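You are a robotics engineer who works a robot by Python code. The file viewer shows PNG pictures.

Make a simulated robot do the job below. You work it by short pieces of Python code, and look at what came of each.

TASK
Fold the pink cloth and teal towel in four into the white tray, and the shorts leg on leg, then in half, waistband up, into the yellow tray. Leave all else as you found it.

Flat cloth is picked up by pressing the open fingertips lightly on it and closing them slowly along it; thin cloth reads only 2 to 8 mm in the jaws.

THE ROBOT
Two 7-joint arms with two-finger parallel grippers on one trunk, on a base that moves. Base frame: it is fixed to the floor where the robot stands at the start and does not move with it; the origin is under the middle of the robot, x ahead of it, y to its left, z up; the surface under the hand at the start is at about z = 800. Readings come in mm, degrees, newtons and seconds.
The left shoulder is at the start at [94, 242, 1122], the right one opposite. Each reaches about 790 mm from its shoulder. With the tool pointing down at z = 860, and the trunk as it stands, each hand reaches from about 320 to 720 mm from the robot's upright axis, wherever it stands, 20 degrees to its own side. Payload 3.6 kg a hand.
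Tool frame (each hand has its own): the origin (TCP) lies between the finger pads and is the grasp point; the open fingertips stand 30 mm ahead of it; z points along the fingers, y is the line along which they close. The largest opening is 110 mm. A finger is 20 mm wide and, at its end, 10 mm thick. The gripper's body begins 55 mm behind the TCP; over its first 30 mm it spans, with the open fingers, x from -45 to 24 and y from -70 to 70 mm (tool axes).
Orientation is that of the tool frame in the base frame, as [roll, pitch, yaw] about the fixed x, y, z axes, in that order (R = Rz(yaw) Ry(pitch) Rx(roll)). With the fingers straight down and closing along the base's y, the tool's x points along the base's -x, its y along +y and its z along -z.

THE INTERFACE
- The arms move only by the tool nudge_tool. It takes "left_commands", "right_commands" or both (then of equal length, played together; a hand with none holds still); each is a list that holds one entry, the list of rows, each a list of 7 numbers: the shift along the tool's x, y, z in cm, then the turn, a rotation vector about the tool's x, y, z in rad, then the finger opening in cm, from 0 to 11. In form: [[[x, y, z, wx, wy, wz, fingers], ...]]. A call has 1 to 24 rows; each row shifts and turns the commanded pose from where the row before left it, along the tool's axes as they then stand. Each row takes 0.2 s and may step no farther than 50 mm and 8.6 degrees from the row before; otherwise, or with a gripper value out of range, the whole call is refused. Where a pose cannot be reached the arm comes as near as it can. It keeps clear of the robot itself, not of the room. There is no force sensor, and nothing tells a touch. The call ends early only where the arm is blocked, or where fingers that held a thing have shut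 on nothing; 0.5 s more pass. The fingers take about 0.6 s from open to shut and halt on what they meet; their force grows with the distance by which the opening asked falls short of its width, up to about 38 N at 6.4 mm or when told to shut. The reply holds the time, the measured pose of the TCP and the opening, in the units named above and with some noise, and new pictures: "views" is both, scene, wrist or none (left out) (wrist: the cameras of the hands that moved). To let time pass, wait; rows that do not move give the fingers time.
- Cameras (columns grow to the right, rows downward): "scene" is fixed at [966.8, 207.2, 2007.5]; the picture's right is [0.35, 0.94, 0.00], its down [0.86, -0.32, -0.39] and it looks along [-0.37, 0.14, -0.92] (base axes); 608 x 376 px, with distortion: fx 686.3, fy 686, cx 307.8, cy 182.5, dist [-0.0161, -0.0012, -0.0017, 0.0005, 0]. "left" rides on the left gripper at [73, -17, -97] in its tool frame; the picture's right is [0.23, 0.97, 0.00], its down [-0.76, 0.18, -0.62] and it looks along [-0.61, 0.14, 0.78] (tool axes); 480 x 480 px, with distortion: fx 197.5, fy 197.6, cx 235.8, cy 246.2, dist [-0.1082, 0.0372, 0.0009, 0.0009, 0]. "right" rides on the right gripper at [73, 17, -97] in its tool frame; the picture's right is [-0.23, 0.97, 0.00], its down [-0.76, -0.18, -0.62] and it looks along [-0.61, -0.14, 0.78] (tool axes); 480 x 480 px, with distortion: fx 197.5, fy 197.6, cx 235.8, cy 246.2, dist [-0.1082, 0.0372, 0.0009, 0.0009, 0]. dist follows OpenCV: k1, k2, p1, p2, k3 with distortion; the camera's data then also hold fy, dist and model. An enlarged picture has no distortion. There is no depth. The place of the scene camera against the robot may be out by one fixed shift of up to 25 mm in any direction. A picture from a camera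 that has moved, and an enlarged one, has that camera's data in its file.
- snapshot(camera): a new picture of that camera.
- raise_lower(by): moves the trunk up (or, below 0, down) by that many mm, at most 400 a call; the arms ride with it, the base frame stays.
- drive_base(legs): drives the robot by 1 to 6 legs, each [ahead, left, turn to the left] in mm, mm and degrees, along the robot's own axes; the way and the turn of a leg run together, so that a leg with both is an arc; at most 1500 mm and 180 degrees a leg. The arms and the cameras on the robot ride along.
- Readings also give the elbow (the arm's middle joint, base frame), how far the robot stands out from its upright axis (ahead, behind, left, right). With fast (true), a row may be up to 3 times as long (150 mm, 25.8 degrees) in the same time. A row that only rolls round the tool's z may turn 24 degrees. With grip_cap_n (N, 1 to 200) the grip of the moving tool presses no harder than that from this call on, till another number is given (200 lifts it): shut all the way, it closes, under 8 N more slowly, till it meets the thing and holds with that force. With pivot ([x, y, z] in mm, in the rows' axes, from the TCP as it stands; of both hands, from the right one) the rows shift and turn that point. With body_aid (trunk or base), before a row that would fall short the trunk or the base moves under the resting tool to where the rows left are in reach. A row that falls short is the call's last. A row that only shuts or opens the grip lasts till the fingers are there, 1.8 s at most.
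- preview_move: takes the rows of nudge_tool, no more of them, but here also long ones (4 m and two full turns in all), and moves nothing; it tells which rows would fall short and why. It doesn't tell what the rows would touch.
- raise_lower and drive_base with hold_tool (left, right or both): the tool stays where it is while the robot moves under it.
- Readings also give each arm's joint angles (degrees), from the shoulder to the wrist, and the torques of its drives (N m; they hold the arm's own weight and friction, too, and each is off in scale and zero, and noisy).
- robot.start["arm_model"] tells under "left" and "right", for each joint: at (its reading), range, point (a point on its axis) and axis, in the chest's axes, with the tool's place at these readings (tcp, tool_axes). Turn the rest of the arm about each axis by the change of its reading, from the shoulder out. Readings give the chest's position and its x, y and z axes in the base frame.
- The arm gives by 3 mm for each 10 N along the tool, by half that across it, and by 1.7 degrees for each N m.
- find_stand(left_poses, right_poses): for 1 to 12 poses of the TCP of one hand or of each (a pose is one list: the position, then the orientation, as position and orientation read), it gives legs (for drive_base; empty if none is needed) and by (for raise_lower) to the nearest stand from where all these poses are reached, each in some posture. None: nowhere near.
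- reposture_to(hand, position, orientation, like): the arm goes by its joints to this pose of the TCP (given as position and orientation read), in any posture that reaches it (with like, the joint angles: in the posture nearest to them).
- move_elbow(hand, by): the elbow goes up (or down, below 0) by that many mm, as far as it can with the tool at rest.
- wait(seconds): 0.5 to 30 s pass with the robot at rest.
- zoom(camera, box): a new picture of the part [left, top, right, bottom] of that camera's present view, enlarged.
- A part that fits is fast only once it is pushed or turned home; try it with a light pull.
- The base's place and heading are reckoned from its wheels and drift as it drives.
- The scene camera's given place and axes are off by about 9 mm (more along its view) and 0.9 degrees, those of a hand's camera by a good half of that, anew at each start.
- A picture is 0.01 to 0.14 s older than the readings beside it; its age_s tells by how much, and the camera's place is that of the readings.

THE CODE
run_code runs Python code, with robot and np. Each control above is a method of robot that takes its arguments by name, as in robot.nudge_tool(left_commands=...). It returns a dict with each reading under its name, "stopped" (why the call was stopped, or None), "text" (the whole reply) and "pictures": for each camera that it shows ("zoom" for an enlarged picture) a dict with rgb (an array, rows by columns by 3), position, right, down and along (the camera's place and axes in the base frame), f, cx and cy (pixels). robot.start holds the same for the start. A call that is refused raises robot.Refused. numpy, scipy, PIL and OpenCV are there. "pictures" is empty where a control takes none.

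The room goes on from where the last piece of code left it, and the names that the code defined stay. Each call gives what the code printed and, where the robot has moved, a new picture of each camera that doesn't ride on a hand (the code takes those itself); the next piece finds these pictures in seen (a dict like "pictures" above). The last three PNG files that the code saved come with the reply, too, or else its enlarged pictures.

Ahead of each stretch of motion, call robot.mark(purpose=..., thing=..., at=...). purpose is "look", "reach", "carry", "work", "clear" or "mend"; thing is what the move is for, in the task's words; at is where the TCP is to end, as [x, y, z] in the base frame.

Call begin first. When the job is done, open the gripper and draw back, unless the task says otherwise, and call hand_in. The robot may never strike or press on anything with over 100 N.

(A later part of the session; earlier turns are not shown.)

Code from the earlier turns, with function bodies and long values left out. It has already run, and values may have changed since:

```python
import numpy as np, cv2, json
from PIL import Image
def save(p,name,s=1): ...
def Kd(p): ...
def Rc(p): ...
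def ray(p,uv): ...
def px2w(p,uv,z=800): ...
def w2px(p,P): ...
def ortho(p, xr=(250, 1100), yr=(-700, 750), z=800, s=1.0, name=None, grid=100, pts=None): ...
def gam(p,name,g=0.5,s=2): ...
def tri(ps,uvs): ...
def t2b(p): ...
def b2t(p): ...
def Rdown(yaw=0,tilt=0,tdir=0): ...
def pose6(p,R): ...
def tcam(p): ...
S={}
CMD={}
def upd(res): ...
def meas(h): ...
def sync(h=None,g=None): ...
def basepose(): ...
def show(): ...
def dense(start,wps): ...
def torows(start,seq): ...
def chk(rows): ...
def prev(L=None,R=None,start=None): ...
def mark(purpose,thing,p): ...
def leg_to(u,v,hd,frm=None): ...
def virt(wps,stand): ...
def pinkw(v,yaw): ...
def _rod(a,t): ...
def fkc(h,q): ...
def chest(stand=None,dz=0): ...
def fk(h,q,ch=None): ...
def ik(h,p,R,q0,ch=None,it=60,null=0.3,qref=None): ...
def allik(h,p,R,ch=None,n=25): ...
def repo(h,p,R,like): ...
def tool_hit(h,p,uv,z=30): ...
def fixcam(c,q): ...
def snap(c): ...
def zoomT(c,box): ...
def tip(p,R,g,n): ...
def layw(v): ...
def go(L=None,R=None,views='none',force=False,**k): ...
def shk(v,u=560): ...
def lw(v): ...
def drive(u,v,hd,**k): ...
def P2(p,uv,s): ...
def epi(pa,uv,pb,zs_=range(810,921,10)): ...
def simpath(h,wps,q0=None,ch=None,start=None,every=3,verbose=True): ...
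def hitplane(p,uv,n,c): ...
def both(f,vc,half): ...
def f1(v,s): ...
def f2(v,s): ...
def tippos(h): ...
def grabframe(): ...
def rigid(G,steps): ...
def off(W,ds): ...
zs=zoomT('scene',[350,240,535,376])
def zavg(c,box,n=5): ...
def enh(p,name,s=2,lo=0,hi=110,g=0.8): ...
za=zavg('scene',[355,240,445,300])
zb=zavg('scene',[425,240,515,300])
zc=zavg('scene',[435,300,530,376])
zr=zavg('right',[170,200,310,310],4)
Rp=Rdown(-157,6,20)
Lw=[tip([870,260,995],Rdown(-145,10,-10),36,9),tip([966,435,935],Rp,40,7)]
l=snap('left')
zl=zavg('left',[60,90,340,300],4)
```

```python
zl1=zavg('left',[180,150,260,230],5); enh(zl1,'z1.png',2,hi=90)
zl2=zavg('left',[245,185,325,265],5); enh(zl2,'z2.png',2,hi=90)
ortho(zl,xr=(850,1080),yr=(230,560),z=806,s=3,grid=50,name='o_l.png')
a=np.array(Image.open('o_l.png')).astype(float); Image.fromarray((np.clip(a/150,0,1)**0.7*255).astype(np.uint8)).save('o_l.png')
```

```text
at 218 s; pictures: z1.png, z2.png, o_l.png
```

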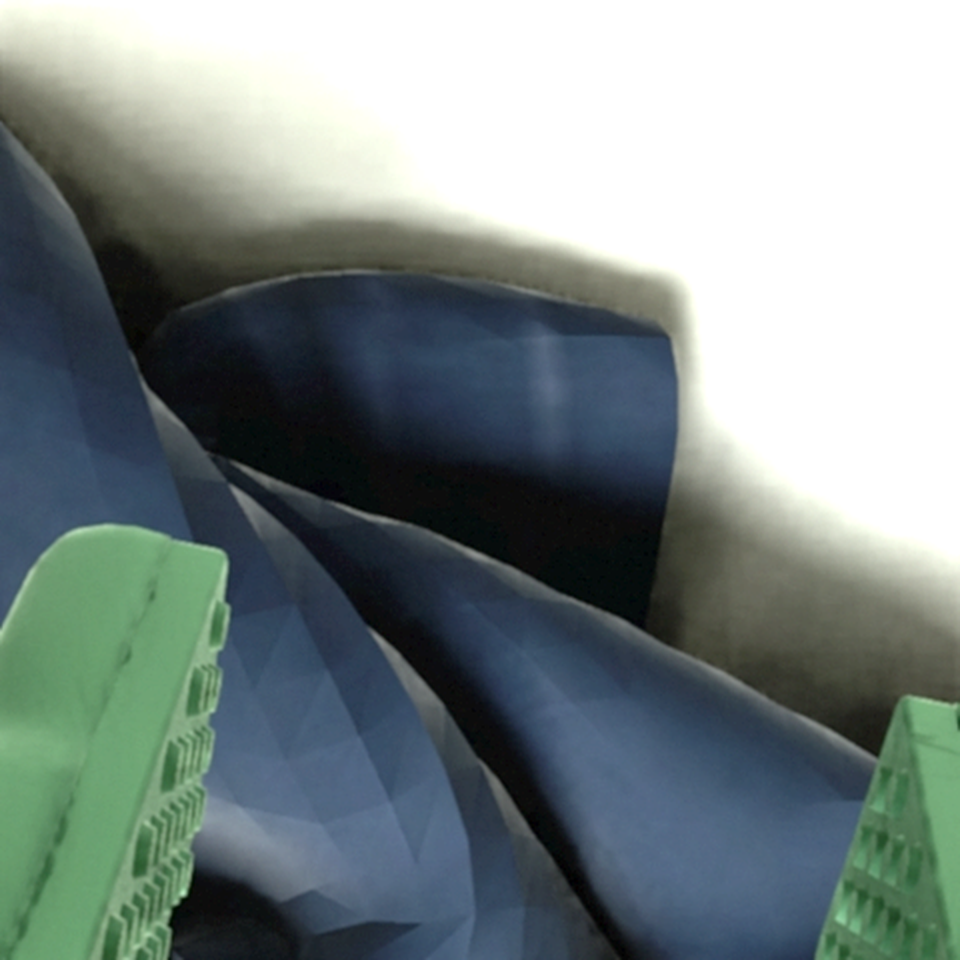

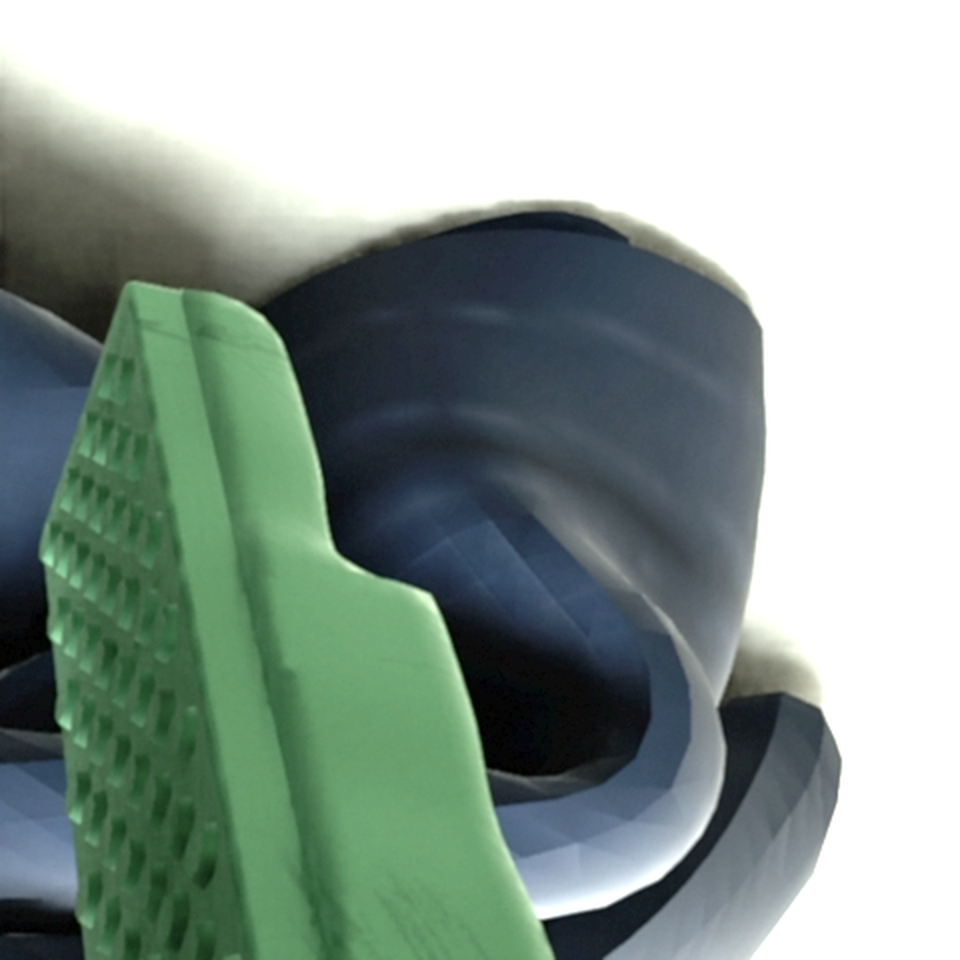

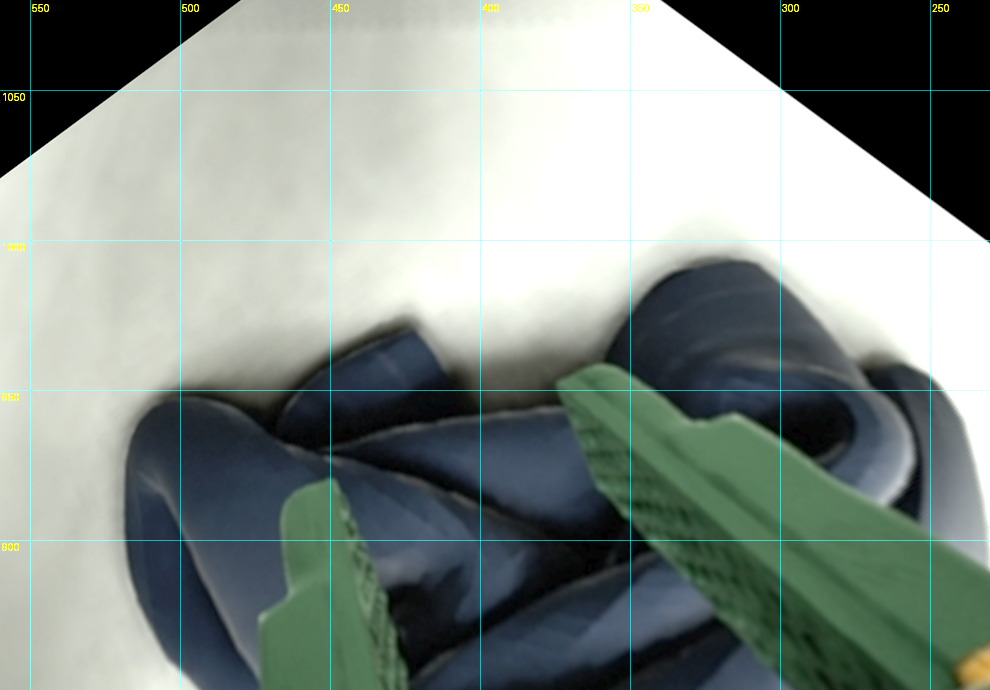

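```python
Rp=Rdown(-156,5,24)
mark('reach','shorts',[951,436,832])
go(L=[tip([960,440,850],Rp,32,4),tip([955,437,818],Rp,32,3)]); show()
zl1=zavg('left',[150,130,300,280],3); enh(zl1,'z1.png',2,hi=120)
```

```text
left p [953.4 435.9 847. ] cmd [952.6 435.9 847.9] dR 0.1 w 31.2 q [64.5, 54.3, -34.8, 56.1, 93.4, -114.3, -86.5] elb [ 681.  562. 1021.]
right p [ 495.9 -184.5 1020.7] cmd [ 494.8 -185.1 1020.6] dR 0.2 w 30.8 q [111.4, 24.2, -90.0, 72.1, 123.9, -123.1, 1.3] elb [ 213. -133. 1169.]
t 220.2 base [157.5 382.7 -42.5] chest [ 215.  331. 1125.] stopped None
at 220 s; pictures: scene, z1.png
```

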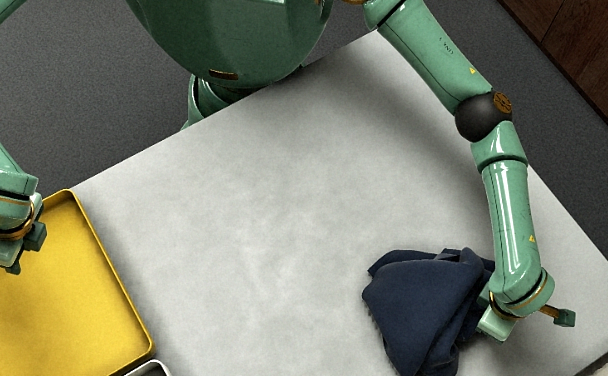

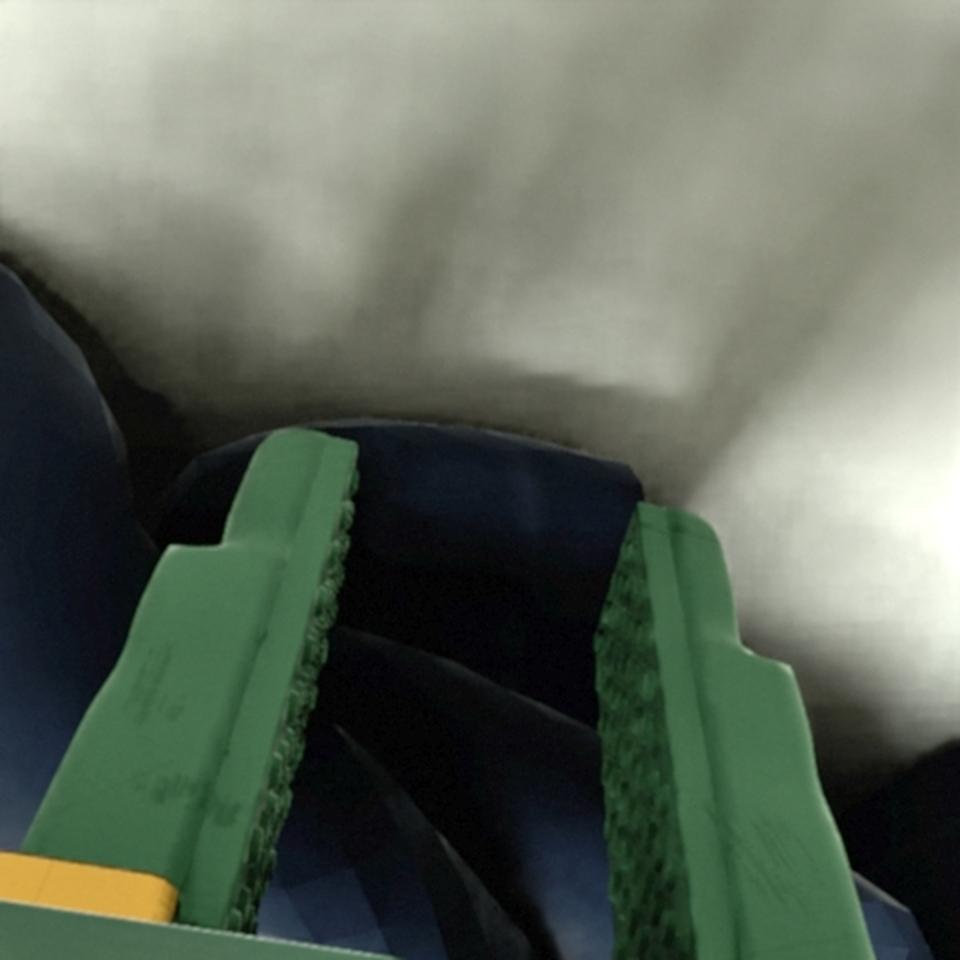

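```python
show()
pl=snap('left'); enh(pl,'l.png',2)
ps=snap('scene'); save(ps,'s.png',2)
```

```text
left p [953.4 435.9 847. ] cmd [952.6 435.9 847.9] dR 0.1 w 31.2 q [64.5, 54.3, -34.8, 56.1, 93.4, -114.3, -86.5] elb [ 681.  562. 1021.]
right p [ 495.9 -184.5 1020.7] cmd [ 494.8 -185.1 1020.6] dR 0.2 w 30.8 q [111.4, 24.2, -90.0, 72.1, 123.9, -123.1, 1.3] elb [ 213. -133. 1169.]
t 220.2 base [157.5 382.7 -42.5] chest [ 215.  331. 1125.] stopped None
at 220 s; pictures: l.png, s.png
```

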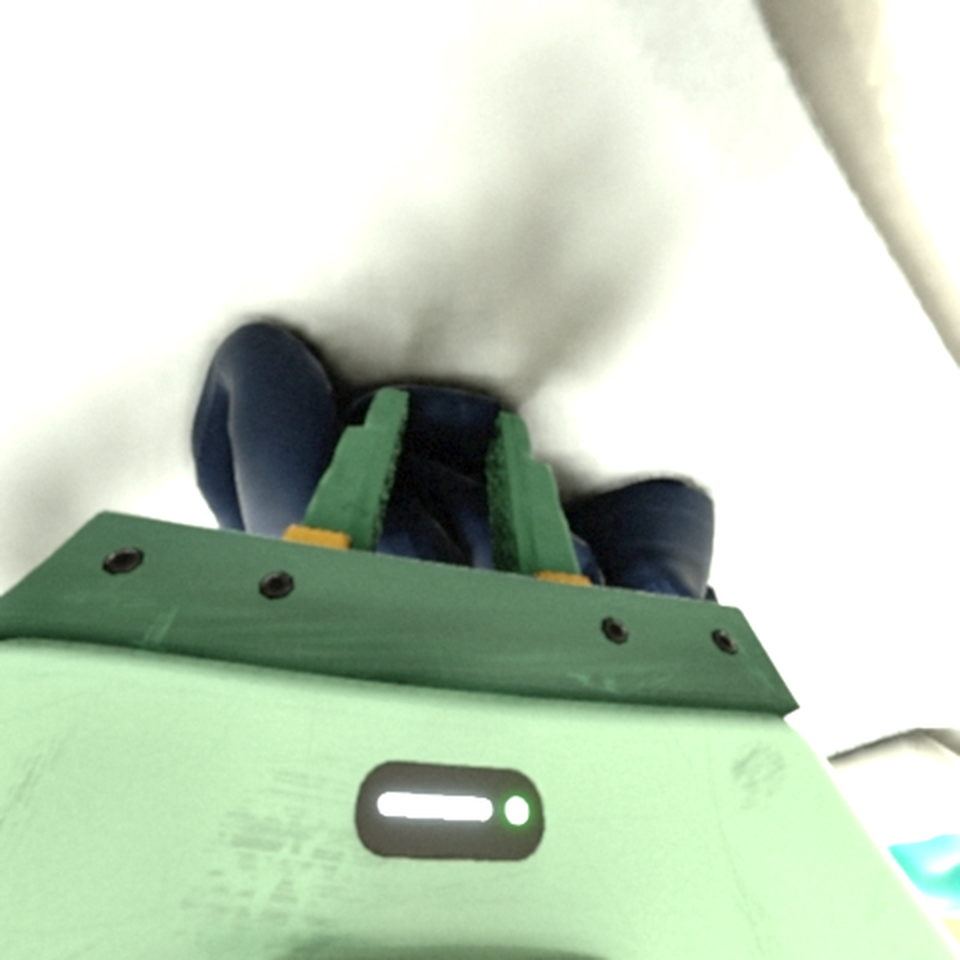

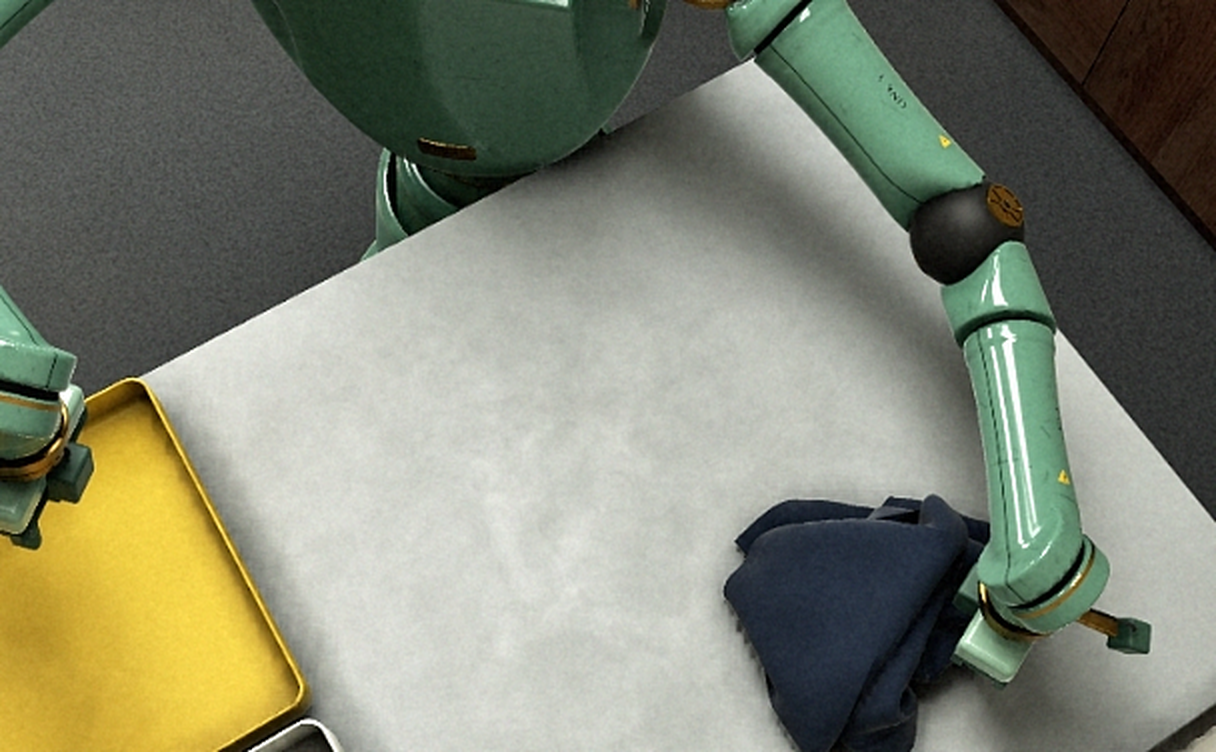

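```python
Rp=Rdown(-156,5,24)
mark('reach','shorts',(954,436,831))
go(L=[tip((954,436,801),Rp,32,3)])
show()
z=zavg('left',(140,140,320,320),4); enh(z,'l.png',2 if z['rgb'].shape[0]<500 else 1,hi=90)
```

```text
left p [953.  434.8 831.2] cmd [951.6 434.9 830.9] dR 0.2 w 31.2 q [63.3, 53.4, -34.9, 54.8, 91.6, -111.5, -88.2] elb [ 679.  559. 1015.]
right p [ 495.7 -184.6 1020.7] cmd [ 494.8 -185.1 1020.6] dR 0.2 w 30.8 q [111.4, 24.2, -90.0, 72.1, 123.9, -123.1, 1.3] elb [ 213. -133. 1169.]
t 221.1 base [157.5 382.7 -42.5] chest [ 214.  331. 1125.] stopped None
at 221 s; pictures: scene, l.png
```

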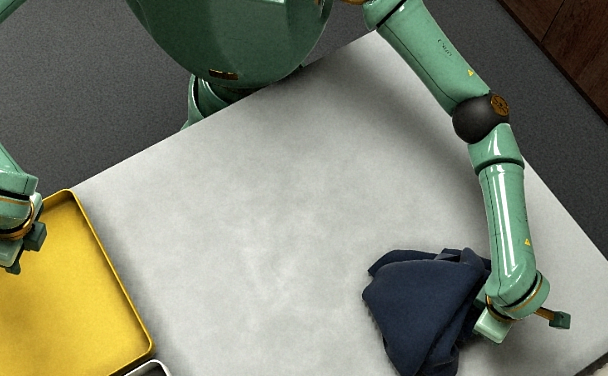

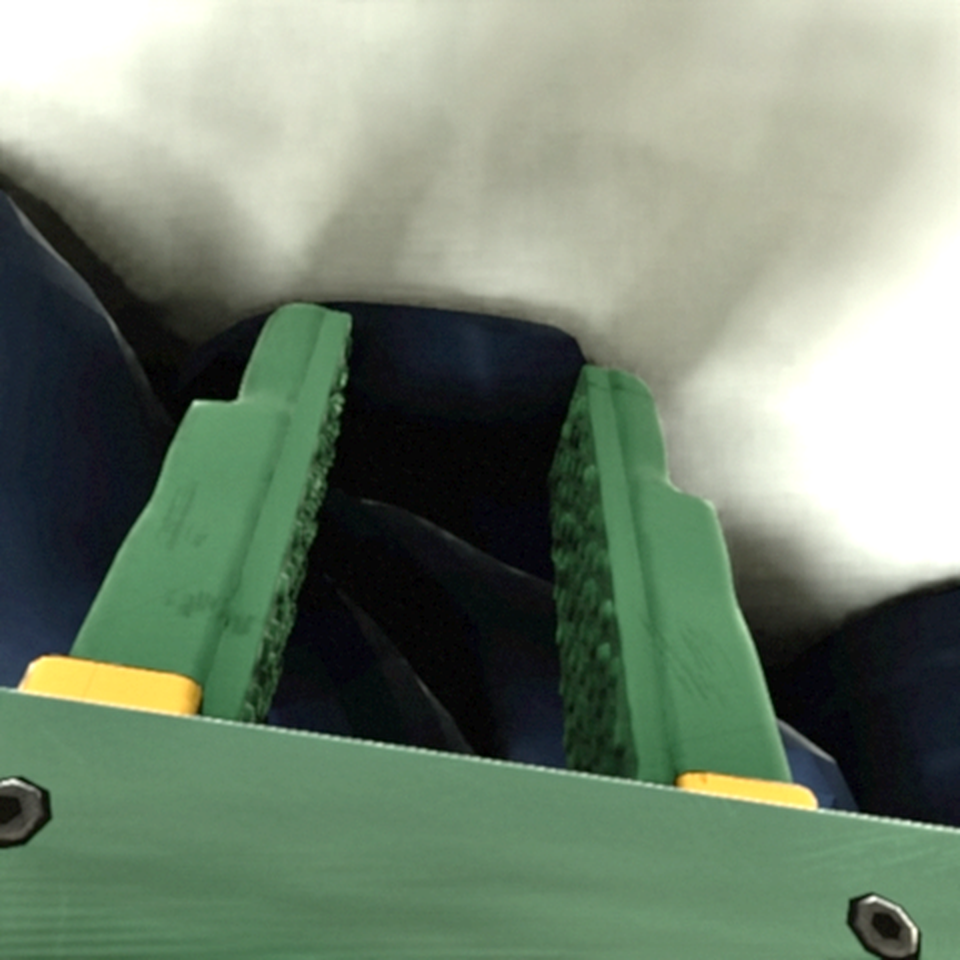

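```python
mark('reach','shorts',(953,435,829))
go(L=[tip((954,436,799.5),Rp,32,1),tip((954,436,799.5),Rp,0,7),tip((954,436,799.5),Rp,0,1)])
show()
z=zavg('left',(140,140,320,320),4); enh(z,'l.png',2 if z['rgb'].shape[0]<500 else 1,hi=90)
```

```text
left p [952.5 434.9 830. ] cmd [951.6 434.9 829.4] dR 0.2 w 0.0 q [62.8, 53.6, -34.8, 55.4, 91.3, -110.9, -88.2] elb [ 679.  561. 1014.]
right p [ 495.5 -184.4 1020.8] cmd [ 494.8 -185.1 1020.6] dR 0.1 w 30.8 q [111.4, 24.2, -90.0, 72.1, 123.9, -123.1, 1.3] elb [ 213. -133. 1169.]
t 224.3 base [157.5 382.7 -42.5] chest [ 214.  331. 1125.] stopped None
at 224 s; pictures: scene, l.png
```

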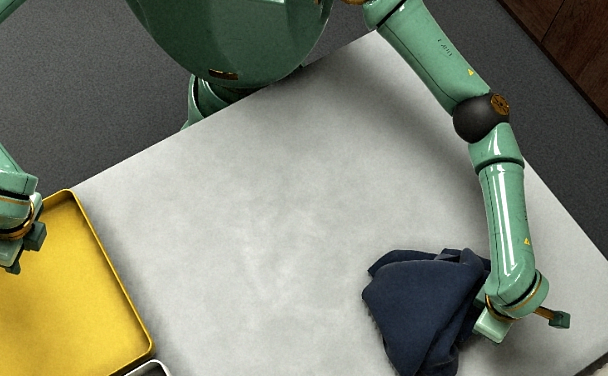

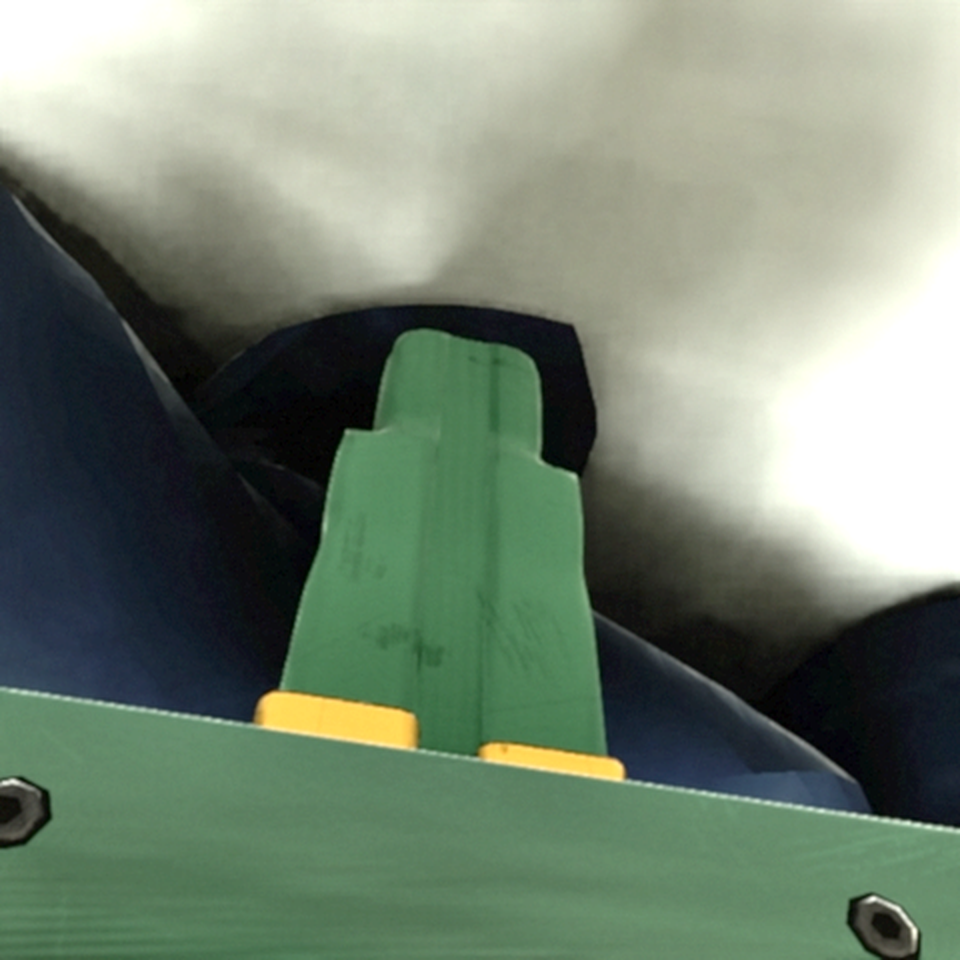

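```python
mark('mend','shorts',(953,435,827))
go(L=[tip((954,436,800),Rp,38,2)])
print(meas('left')[0].round(1),CMD['left'][0].round(1),S['left'].get('torques') if isinstance(S.get('left'),dict) else None)
for zt in (797.5,796,794.5):
    go(L=[tip((954,436,zt),Rp,38,1)])
    m=meas('left')[0]; print(zt,m.round(1),(m-CMD['left'][0]).round(1))
    if m[2]-CMD['left'][0][2]>2.2: break
show()
z=zavg('left',(140,140,320,320),4); enh(z,'l.png',2 if z['rgb'].shape[0]<500 else 1,hi=90)
```

```text
[952.2 435.  830.1] [951.6 434.9 829.9] None
797.5 [952.2 435.  829.5] [0.6 0.1 2.1]
796 [952.5 435.1 829.3] [0.9 0.1 3.4]
left p [952.5 435.1 829.3] cmd [951.6 434.9 825.9] dR 0.3 w 37.6 q [62.9, 53.3, -34.9, 55.0, 91.0, -110.8, -88.3] elb [ 679.  560. 1014.]
right p [ 494.9 -184.6 1020.9] cmd [ 494.8 -185.1 1020.6] dR 0.1 w 30.8 q [111.3, 24.2, -90.0, 72.1, 123.9, -123.0, 1.3] elb [ 213. -133. 1169.]
t 226.2 base [157.4 382.7 -42.5] chest [ 214.  331. 1125.] stopped None
at 226 s; pictures: scene, l.png
```

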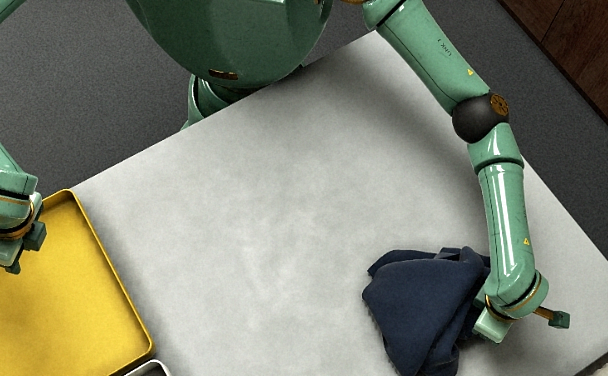

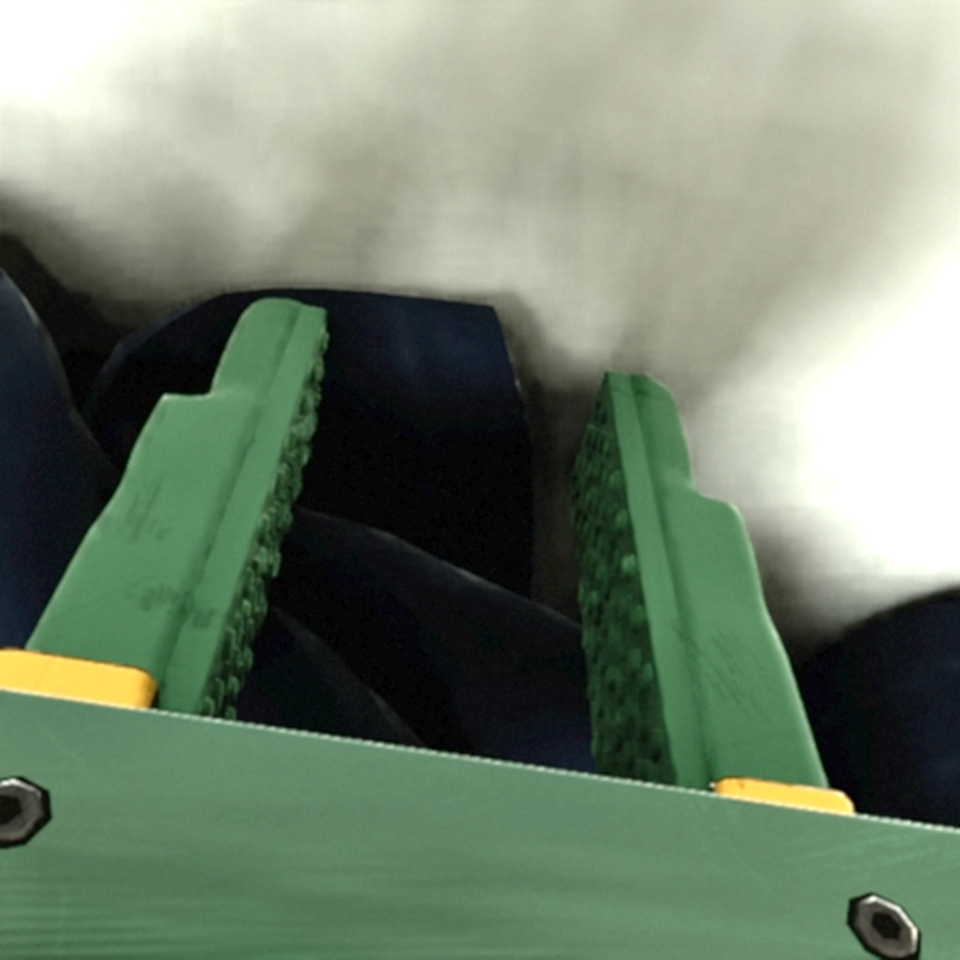

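```python
c=np.array([954,436,0.])-13*Rp[:,1]-1*np.array([Rp[0,0],Rp[1,0],0]); c[2]=0
print(c)
mark('mend','shorts',(c[0],c[1],827))
go(L=[tip(c*0+np.array([954,436,806]),Rp,38,1),tip(c+[0,0,806],Rp,34,2),tip(c+[0,0,796.5],Rp,34,2)])
show()
z=zavg('left',(140,140,320,320),4); enh(z,'l.png',2 if z['rgb'].shape[0]<500 else 1,hi=90)
```

```text
[947.8023545  447.47090206   0.        ]
left p [946.5 446.4 830.2] cmd [945.4 446.4 826.4] dR 0.2 w 33.4 q [60.2, 55.8, -34.0, 58.3, 92.9, -110.9, -87.5] elb [ 675.  575. 1014.]
right p [ 494.6 -184.6 1021.1] cmd [ 494.8 -185.1 1020.6] dR 0.1 w 30.8 q [111.3, 24.2, -90.0, 72.1, 123.9, -123.0, 1.3] elb [ 213. -133. 1170.]
t 227.6 base [157.4 382.7 -42.5] chest [ 213.  330. 1126.] stopped None
at 228 s; pictures: scene, l.png
```

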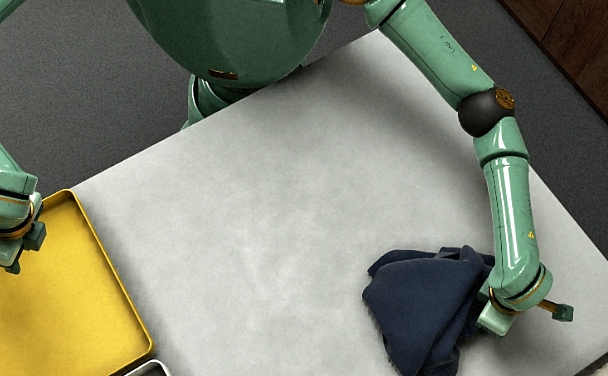

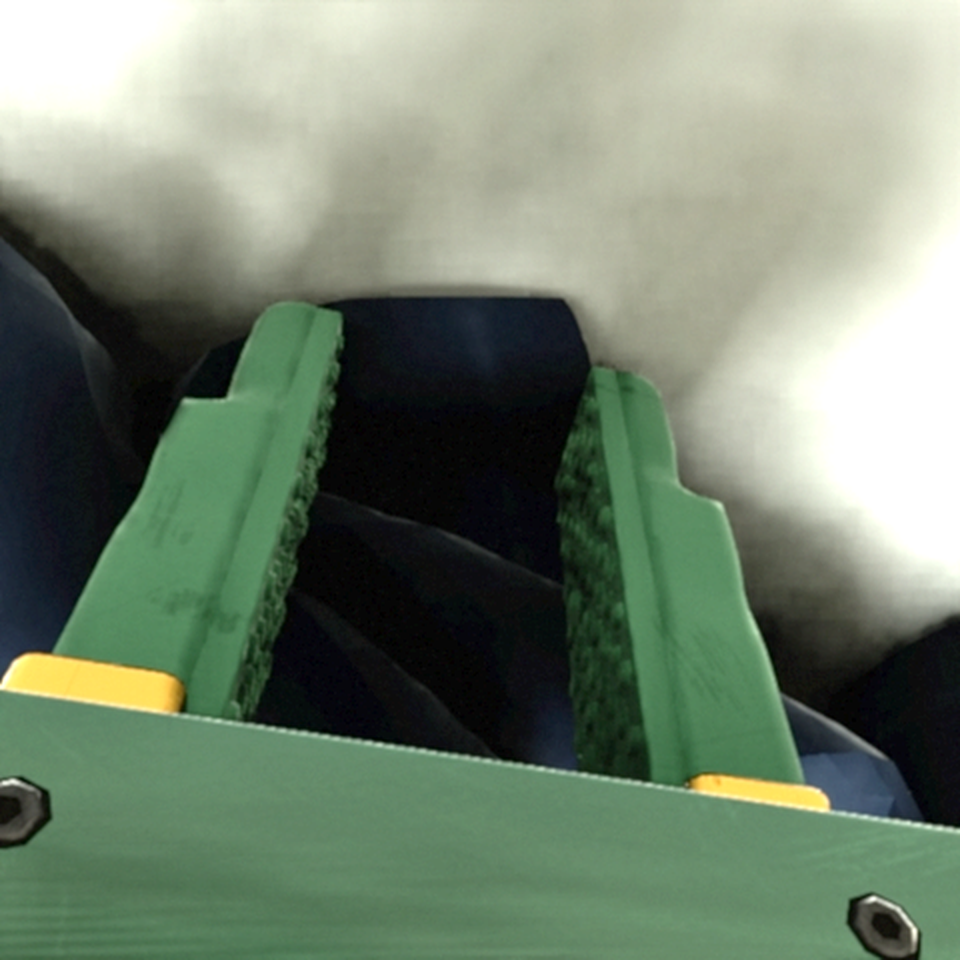

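```python
mark('reach','shorts',(c[0],c[1],827))
go(L=[tip(c+[0,0,796.5],Rp,0,8)])
show()
z=zavg('left',(140,140,320,320),4); enh(z,'l.png',2 if z['rgb'].shape[0]<500 else 1,hi=90)
```

```text
left p [946.1 447.3 831. ] cmd [945.4 446.4 826.4] dR 0.5 w 6.5 q [59.8, 56.2, -33.9, 59.2, 93.0, -110.8, -87.3] elb [ 675.  577. 1014.]
right p [ 494.9 -184.4 1021.2] cmd [ 494.8 -185.1 1020.6] dR 0.1 w 30.8 q [111.4, 24.2, -90.0, 72.1, 123.9, -123.1, 1.3] elb [ 213. -133. 1169.]
t 234.3 base [157.5 382.7 -42.5] chest [ 214.  331. 1125.] stopped None
at 234 s; pictures: scene, l.png
```

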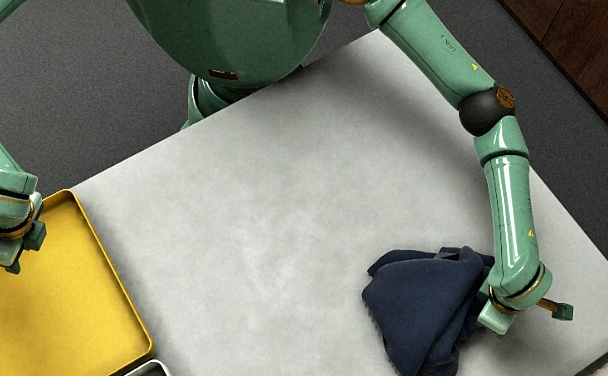

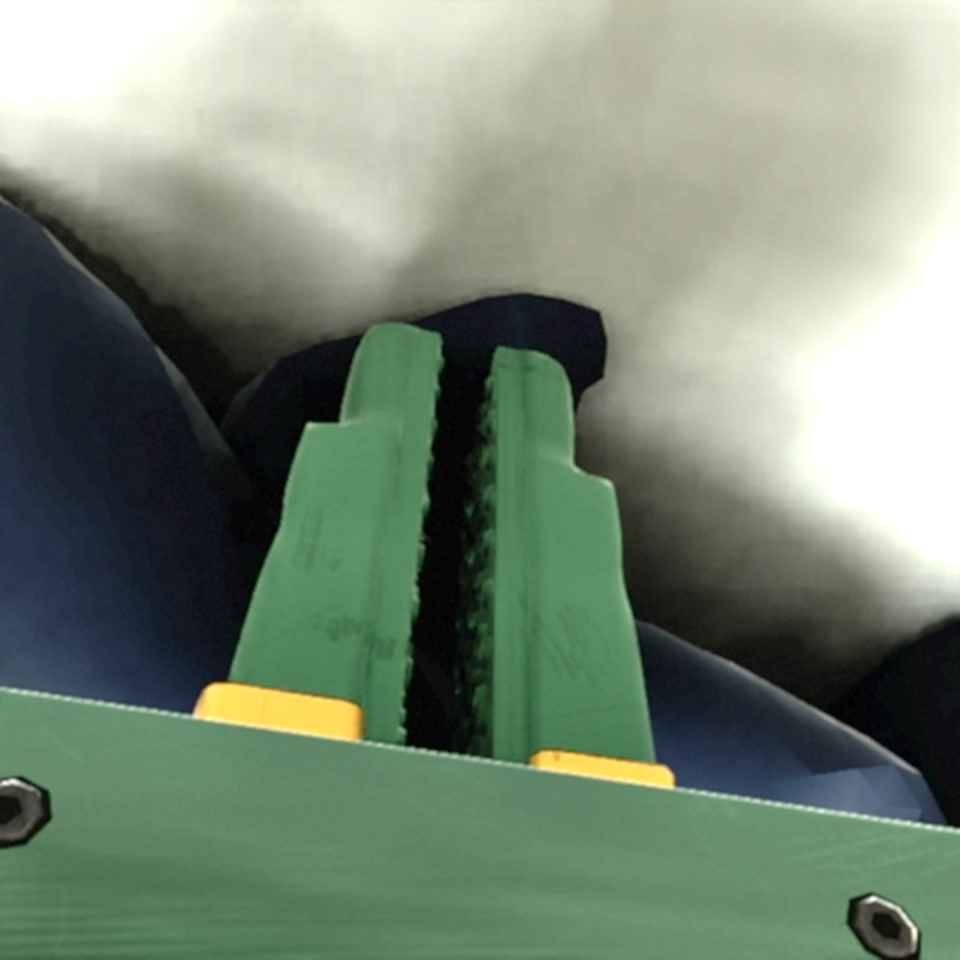

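```python
mark('carry','shorts',(930,450,960))
go(L=[tip(c+[0,2,830],Rp,0,2),tip((935,455,930),Rdown(-156,12,0),0,4)])
show()
pl=snap('left'); enh(pl,'l.png',2)
z=zoomT('scene',(340,200,600,376)); enh(z,'z.png',1.5,hi=150)
print(z['rgb'].shape)
```

```text
left p [930.4 455.  958.8] cmd [928.8 455.  959.3] dR 0.1 w 2.3 q [64.7, 67.8, -32.2, 78.8, 106.8, -124.4, -71.0] elb [ 671.  625. 1061.]
right p [ 495.9 -184.3 1020.6] cmd [ 494.8 -185.1 1020.6] dR 0.2 w 30.8 q [111.4, 24.2, -90.0, 72.1, 123.9, -123.1, 1.3] elb [ 213. -133. 1170.]
t 236.0 base [157.4 382.7 -42.5] chest [ 215.  331. 1125.] stopped None
(378, 608, 3)
at 236 s; pictures: scene, l.png, z.png
```

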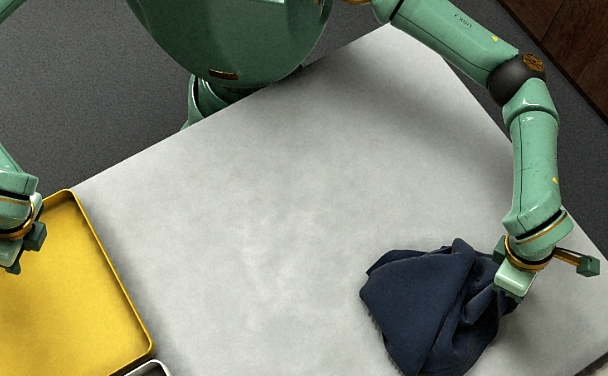

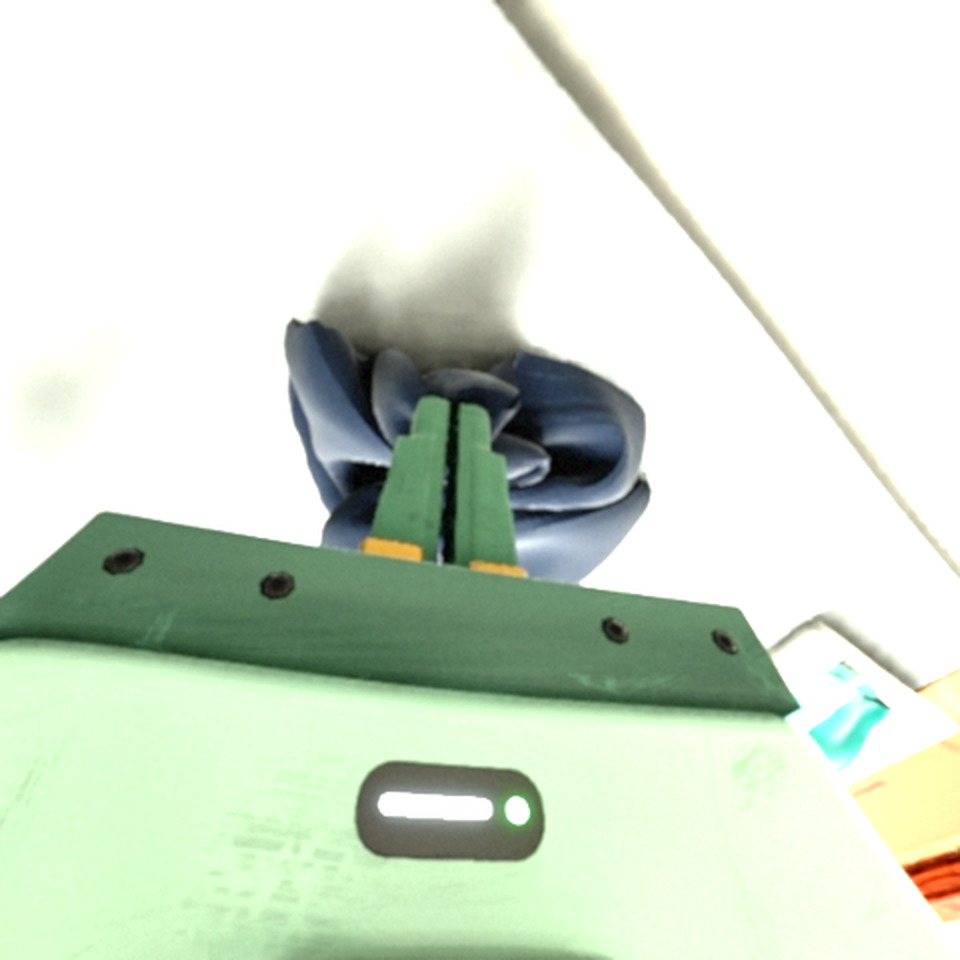

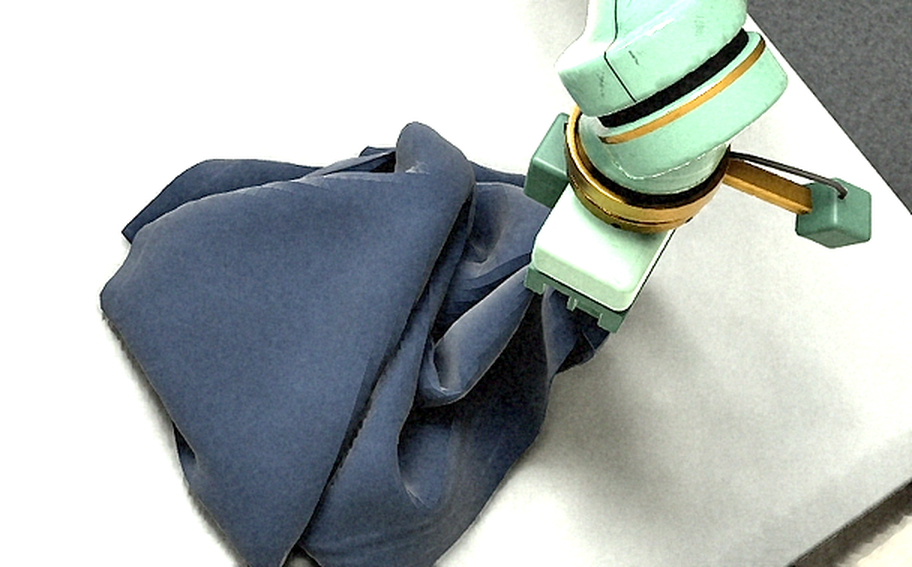

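```python
W=[tip((880,420,1100),Rdown(-156,28,-10),0,6),tip((800,370,1260),Rdown(-156,48,-15),0,6),tip((730,330,1380),Rdown(-156,66,-20),0,6)]
print(prev(W,None))
```

```text
left (18, np.float64(31.8), np.float64(3.4))
every row is in reach
{'stopped': None, 'text': 'every row is in reach', 'every row is in reach': '', 'pictures': {}}
at 236 s; pictures: scene
```

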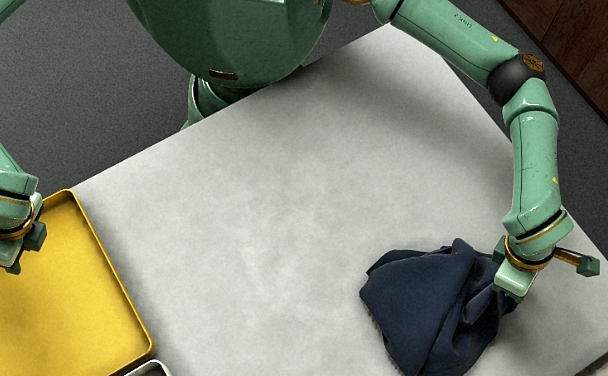

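```python
mark('carry','shorts',(704,339,1392))
go(L=W)
show()
pl=snap('left'); enh(pl,'l.png',2)
pr=snap('right'); enh(pr,'r.png',2,hi=200)
z=zoomT('scene',(250,60,600,376)); enh(z,'z.png',1.5,hi=150)
```

```text
left p [ 704.6  341.3 1391.2] cmd [ 704.2  339.4 1392.2] dR 0.3 w 2.3 q [153.8, 56.0, -75.4, 110.4, 131.5, -146.9, -17.0] elb [ 641.  597. 1281.]
right p [ 495.7 -184.4 1020.7] cmd [ 494.8 -185.1 1020.6] dR 0.2 w 30.8 q [111.6, 24.2, -90.5, 72.1, 124.0, -122.7, 1.1] elb [ 212. -133. 1171.]
t 240.3 base [157.4 382.7 -42.5] chest [ 214.  331. 1125.] stopped None
at 241 s; pictures: scene, l.png, r.png, z.png
```

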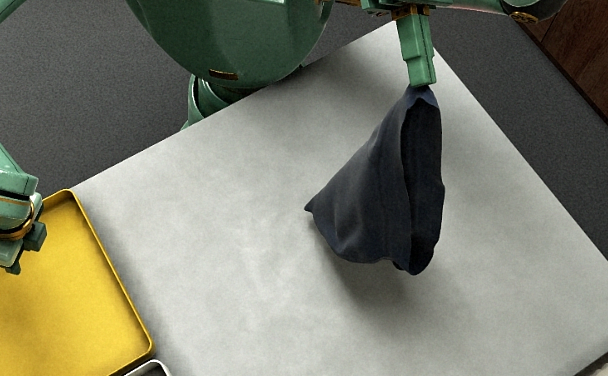

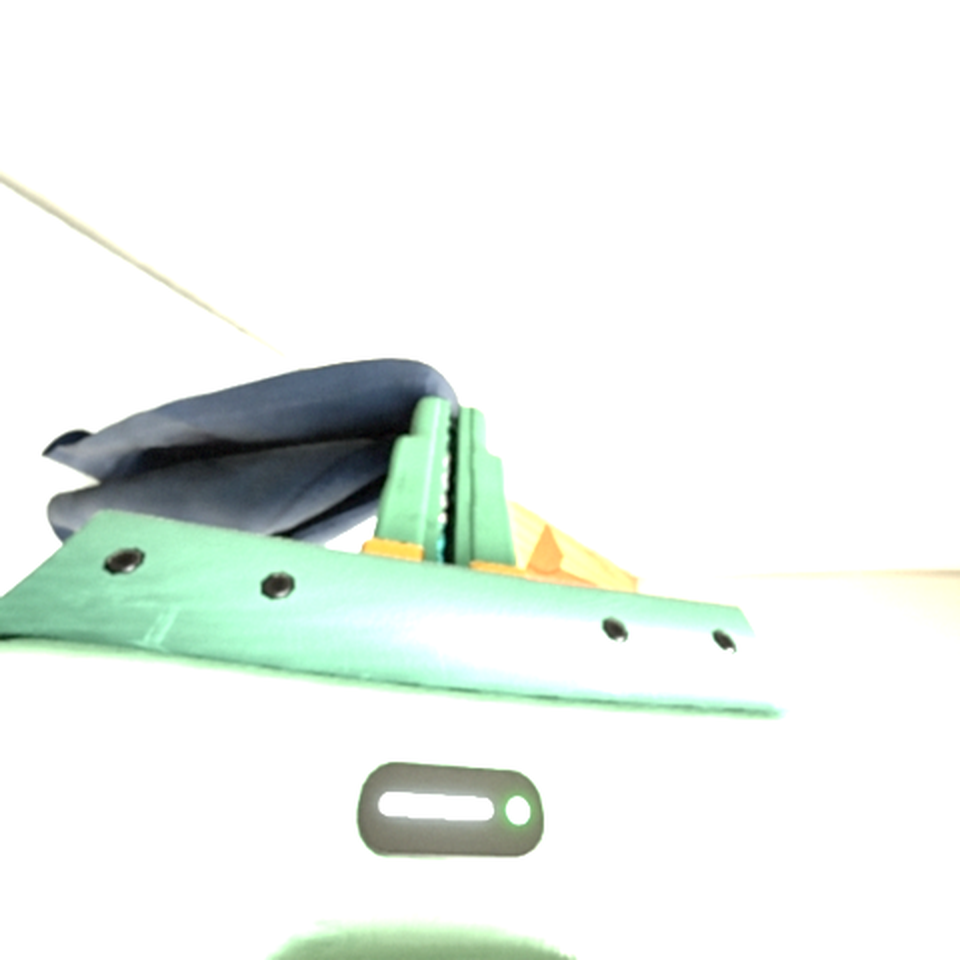

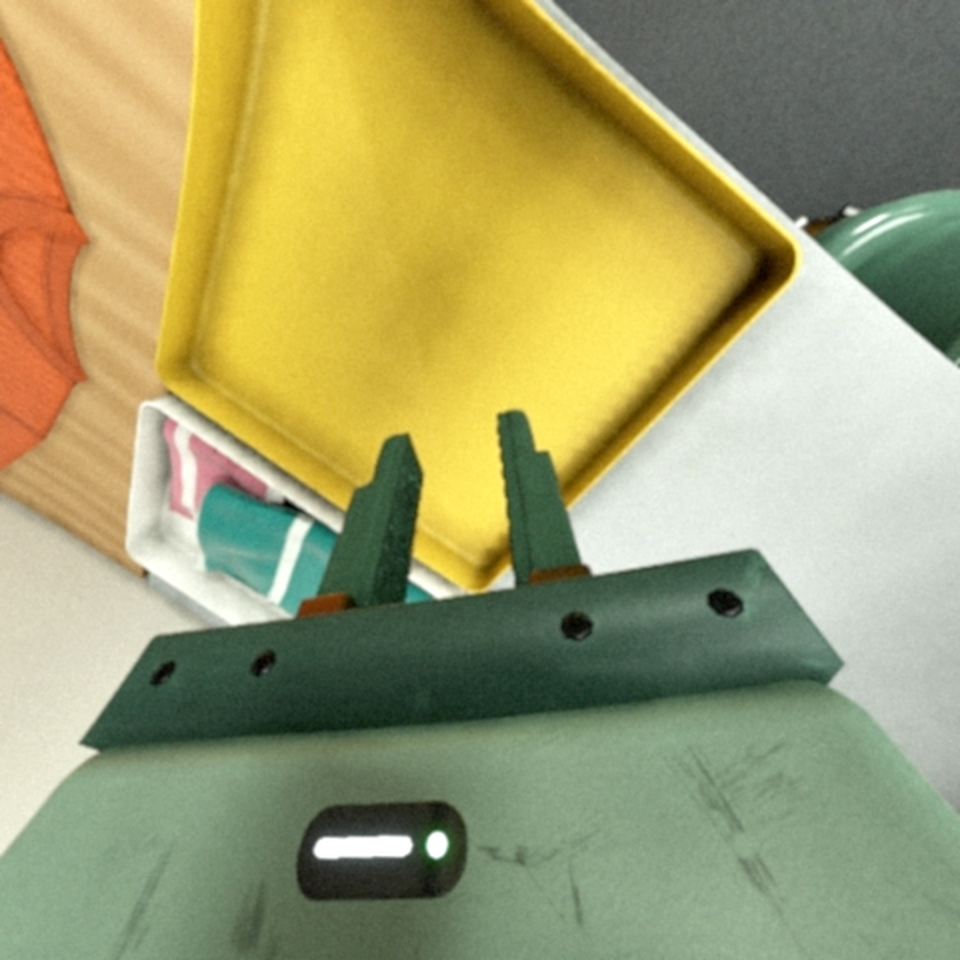

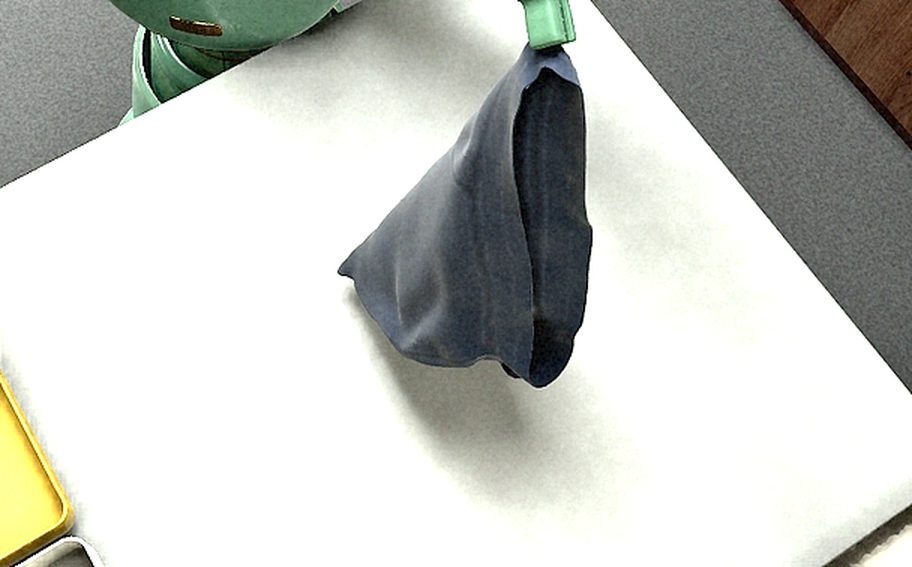

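```python
zs=zavg('scene',(290,75,470,290),6); enh(zs,'z.png',2,hi=90); print(zs['rgb'].shape)
zl=zavg('left',(0,150,260,330),4); enh(zl,'l.png',2,hi=110); print(zl['rgb'].shape)
```

```text
(378, 608, 3)
(480, 480, 3)
at 245 s; pictures: z.png, l.png
```

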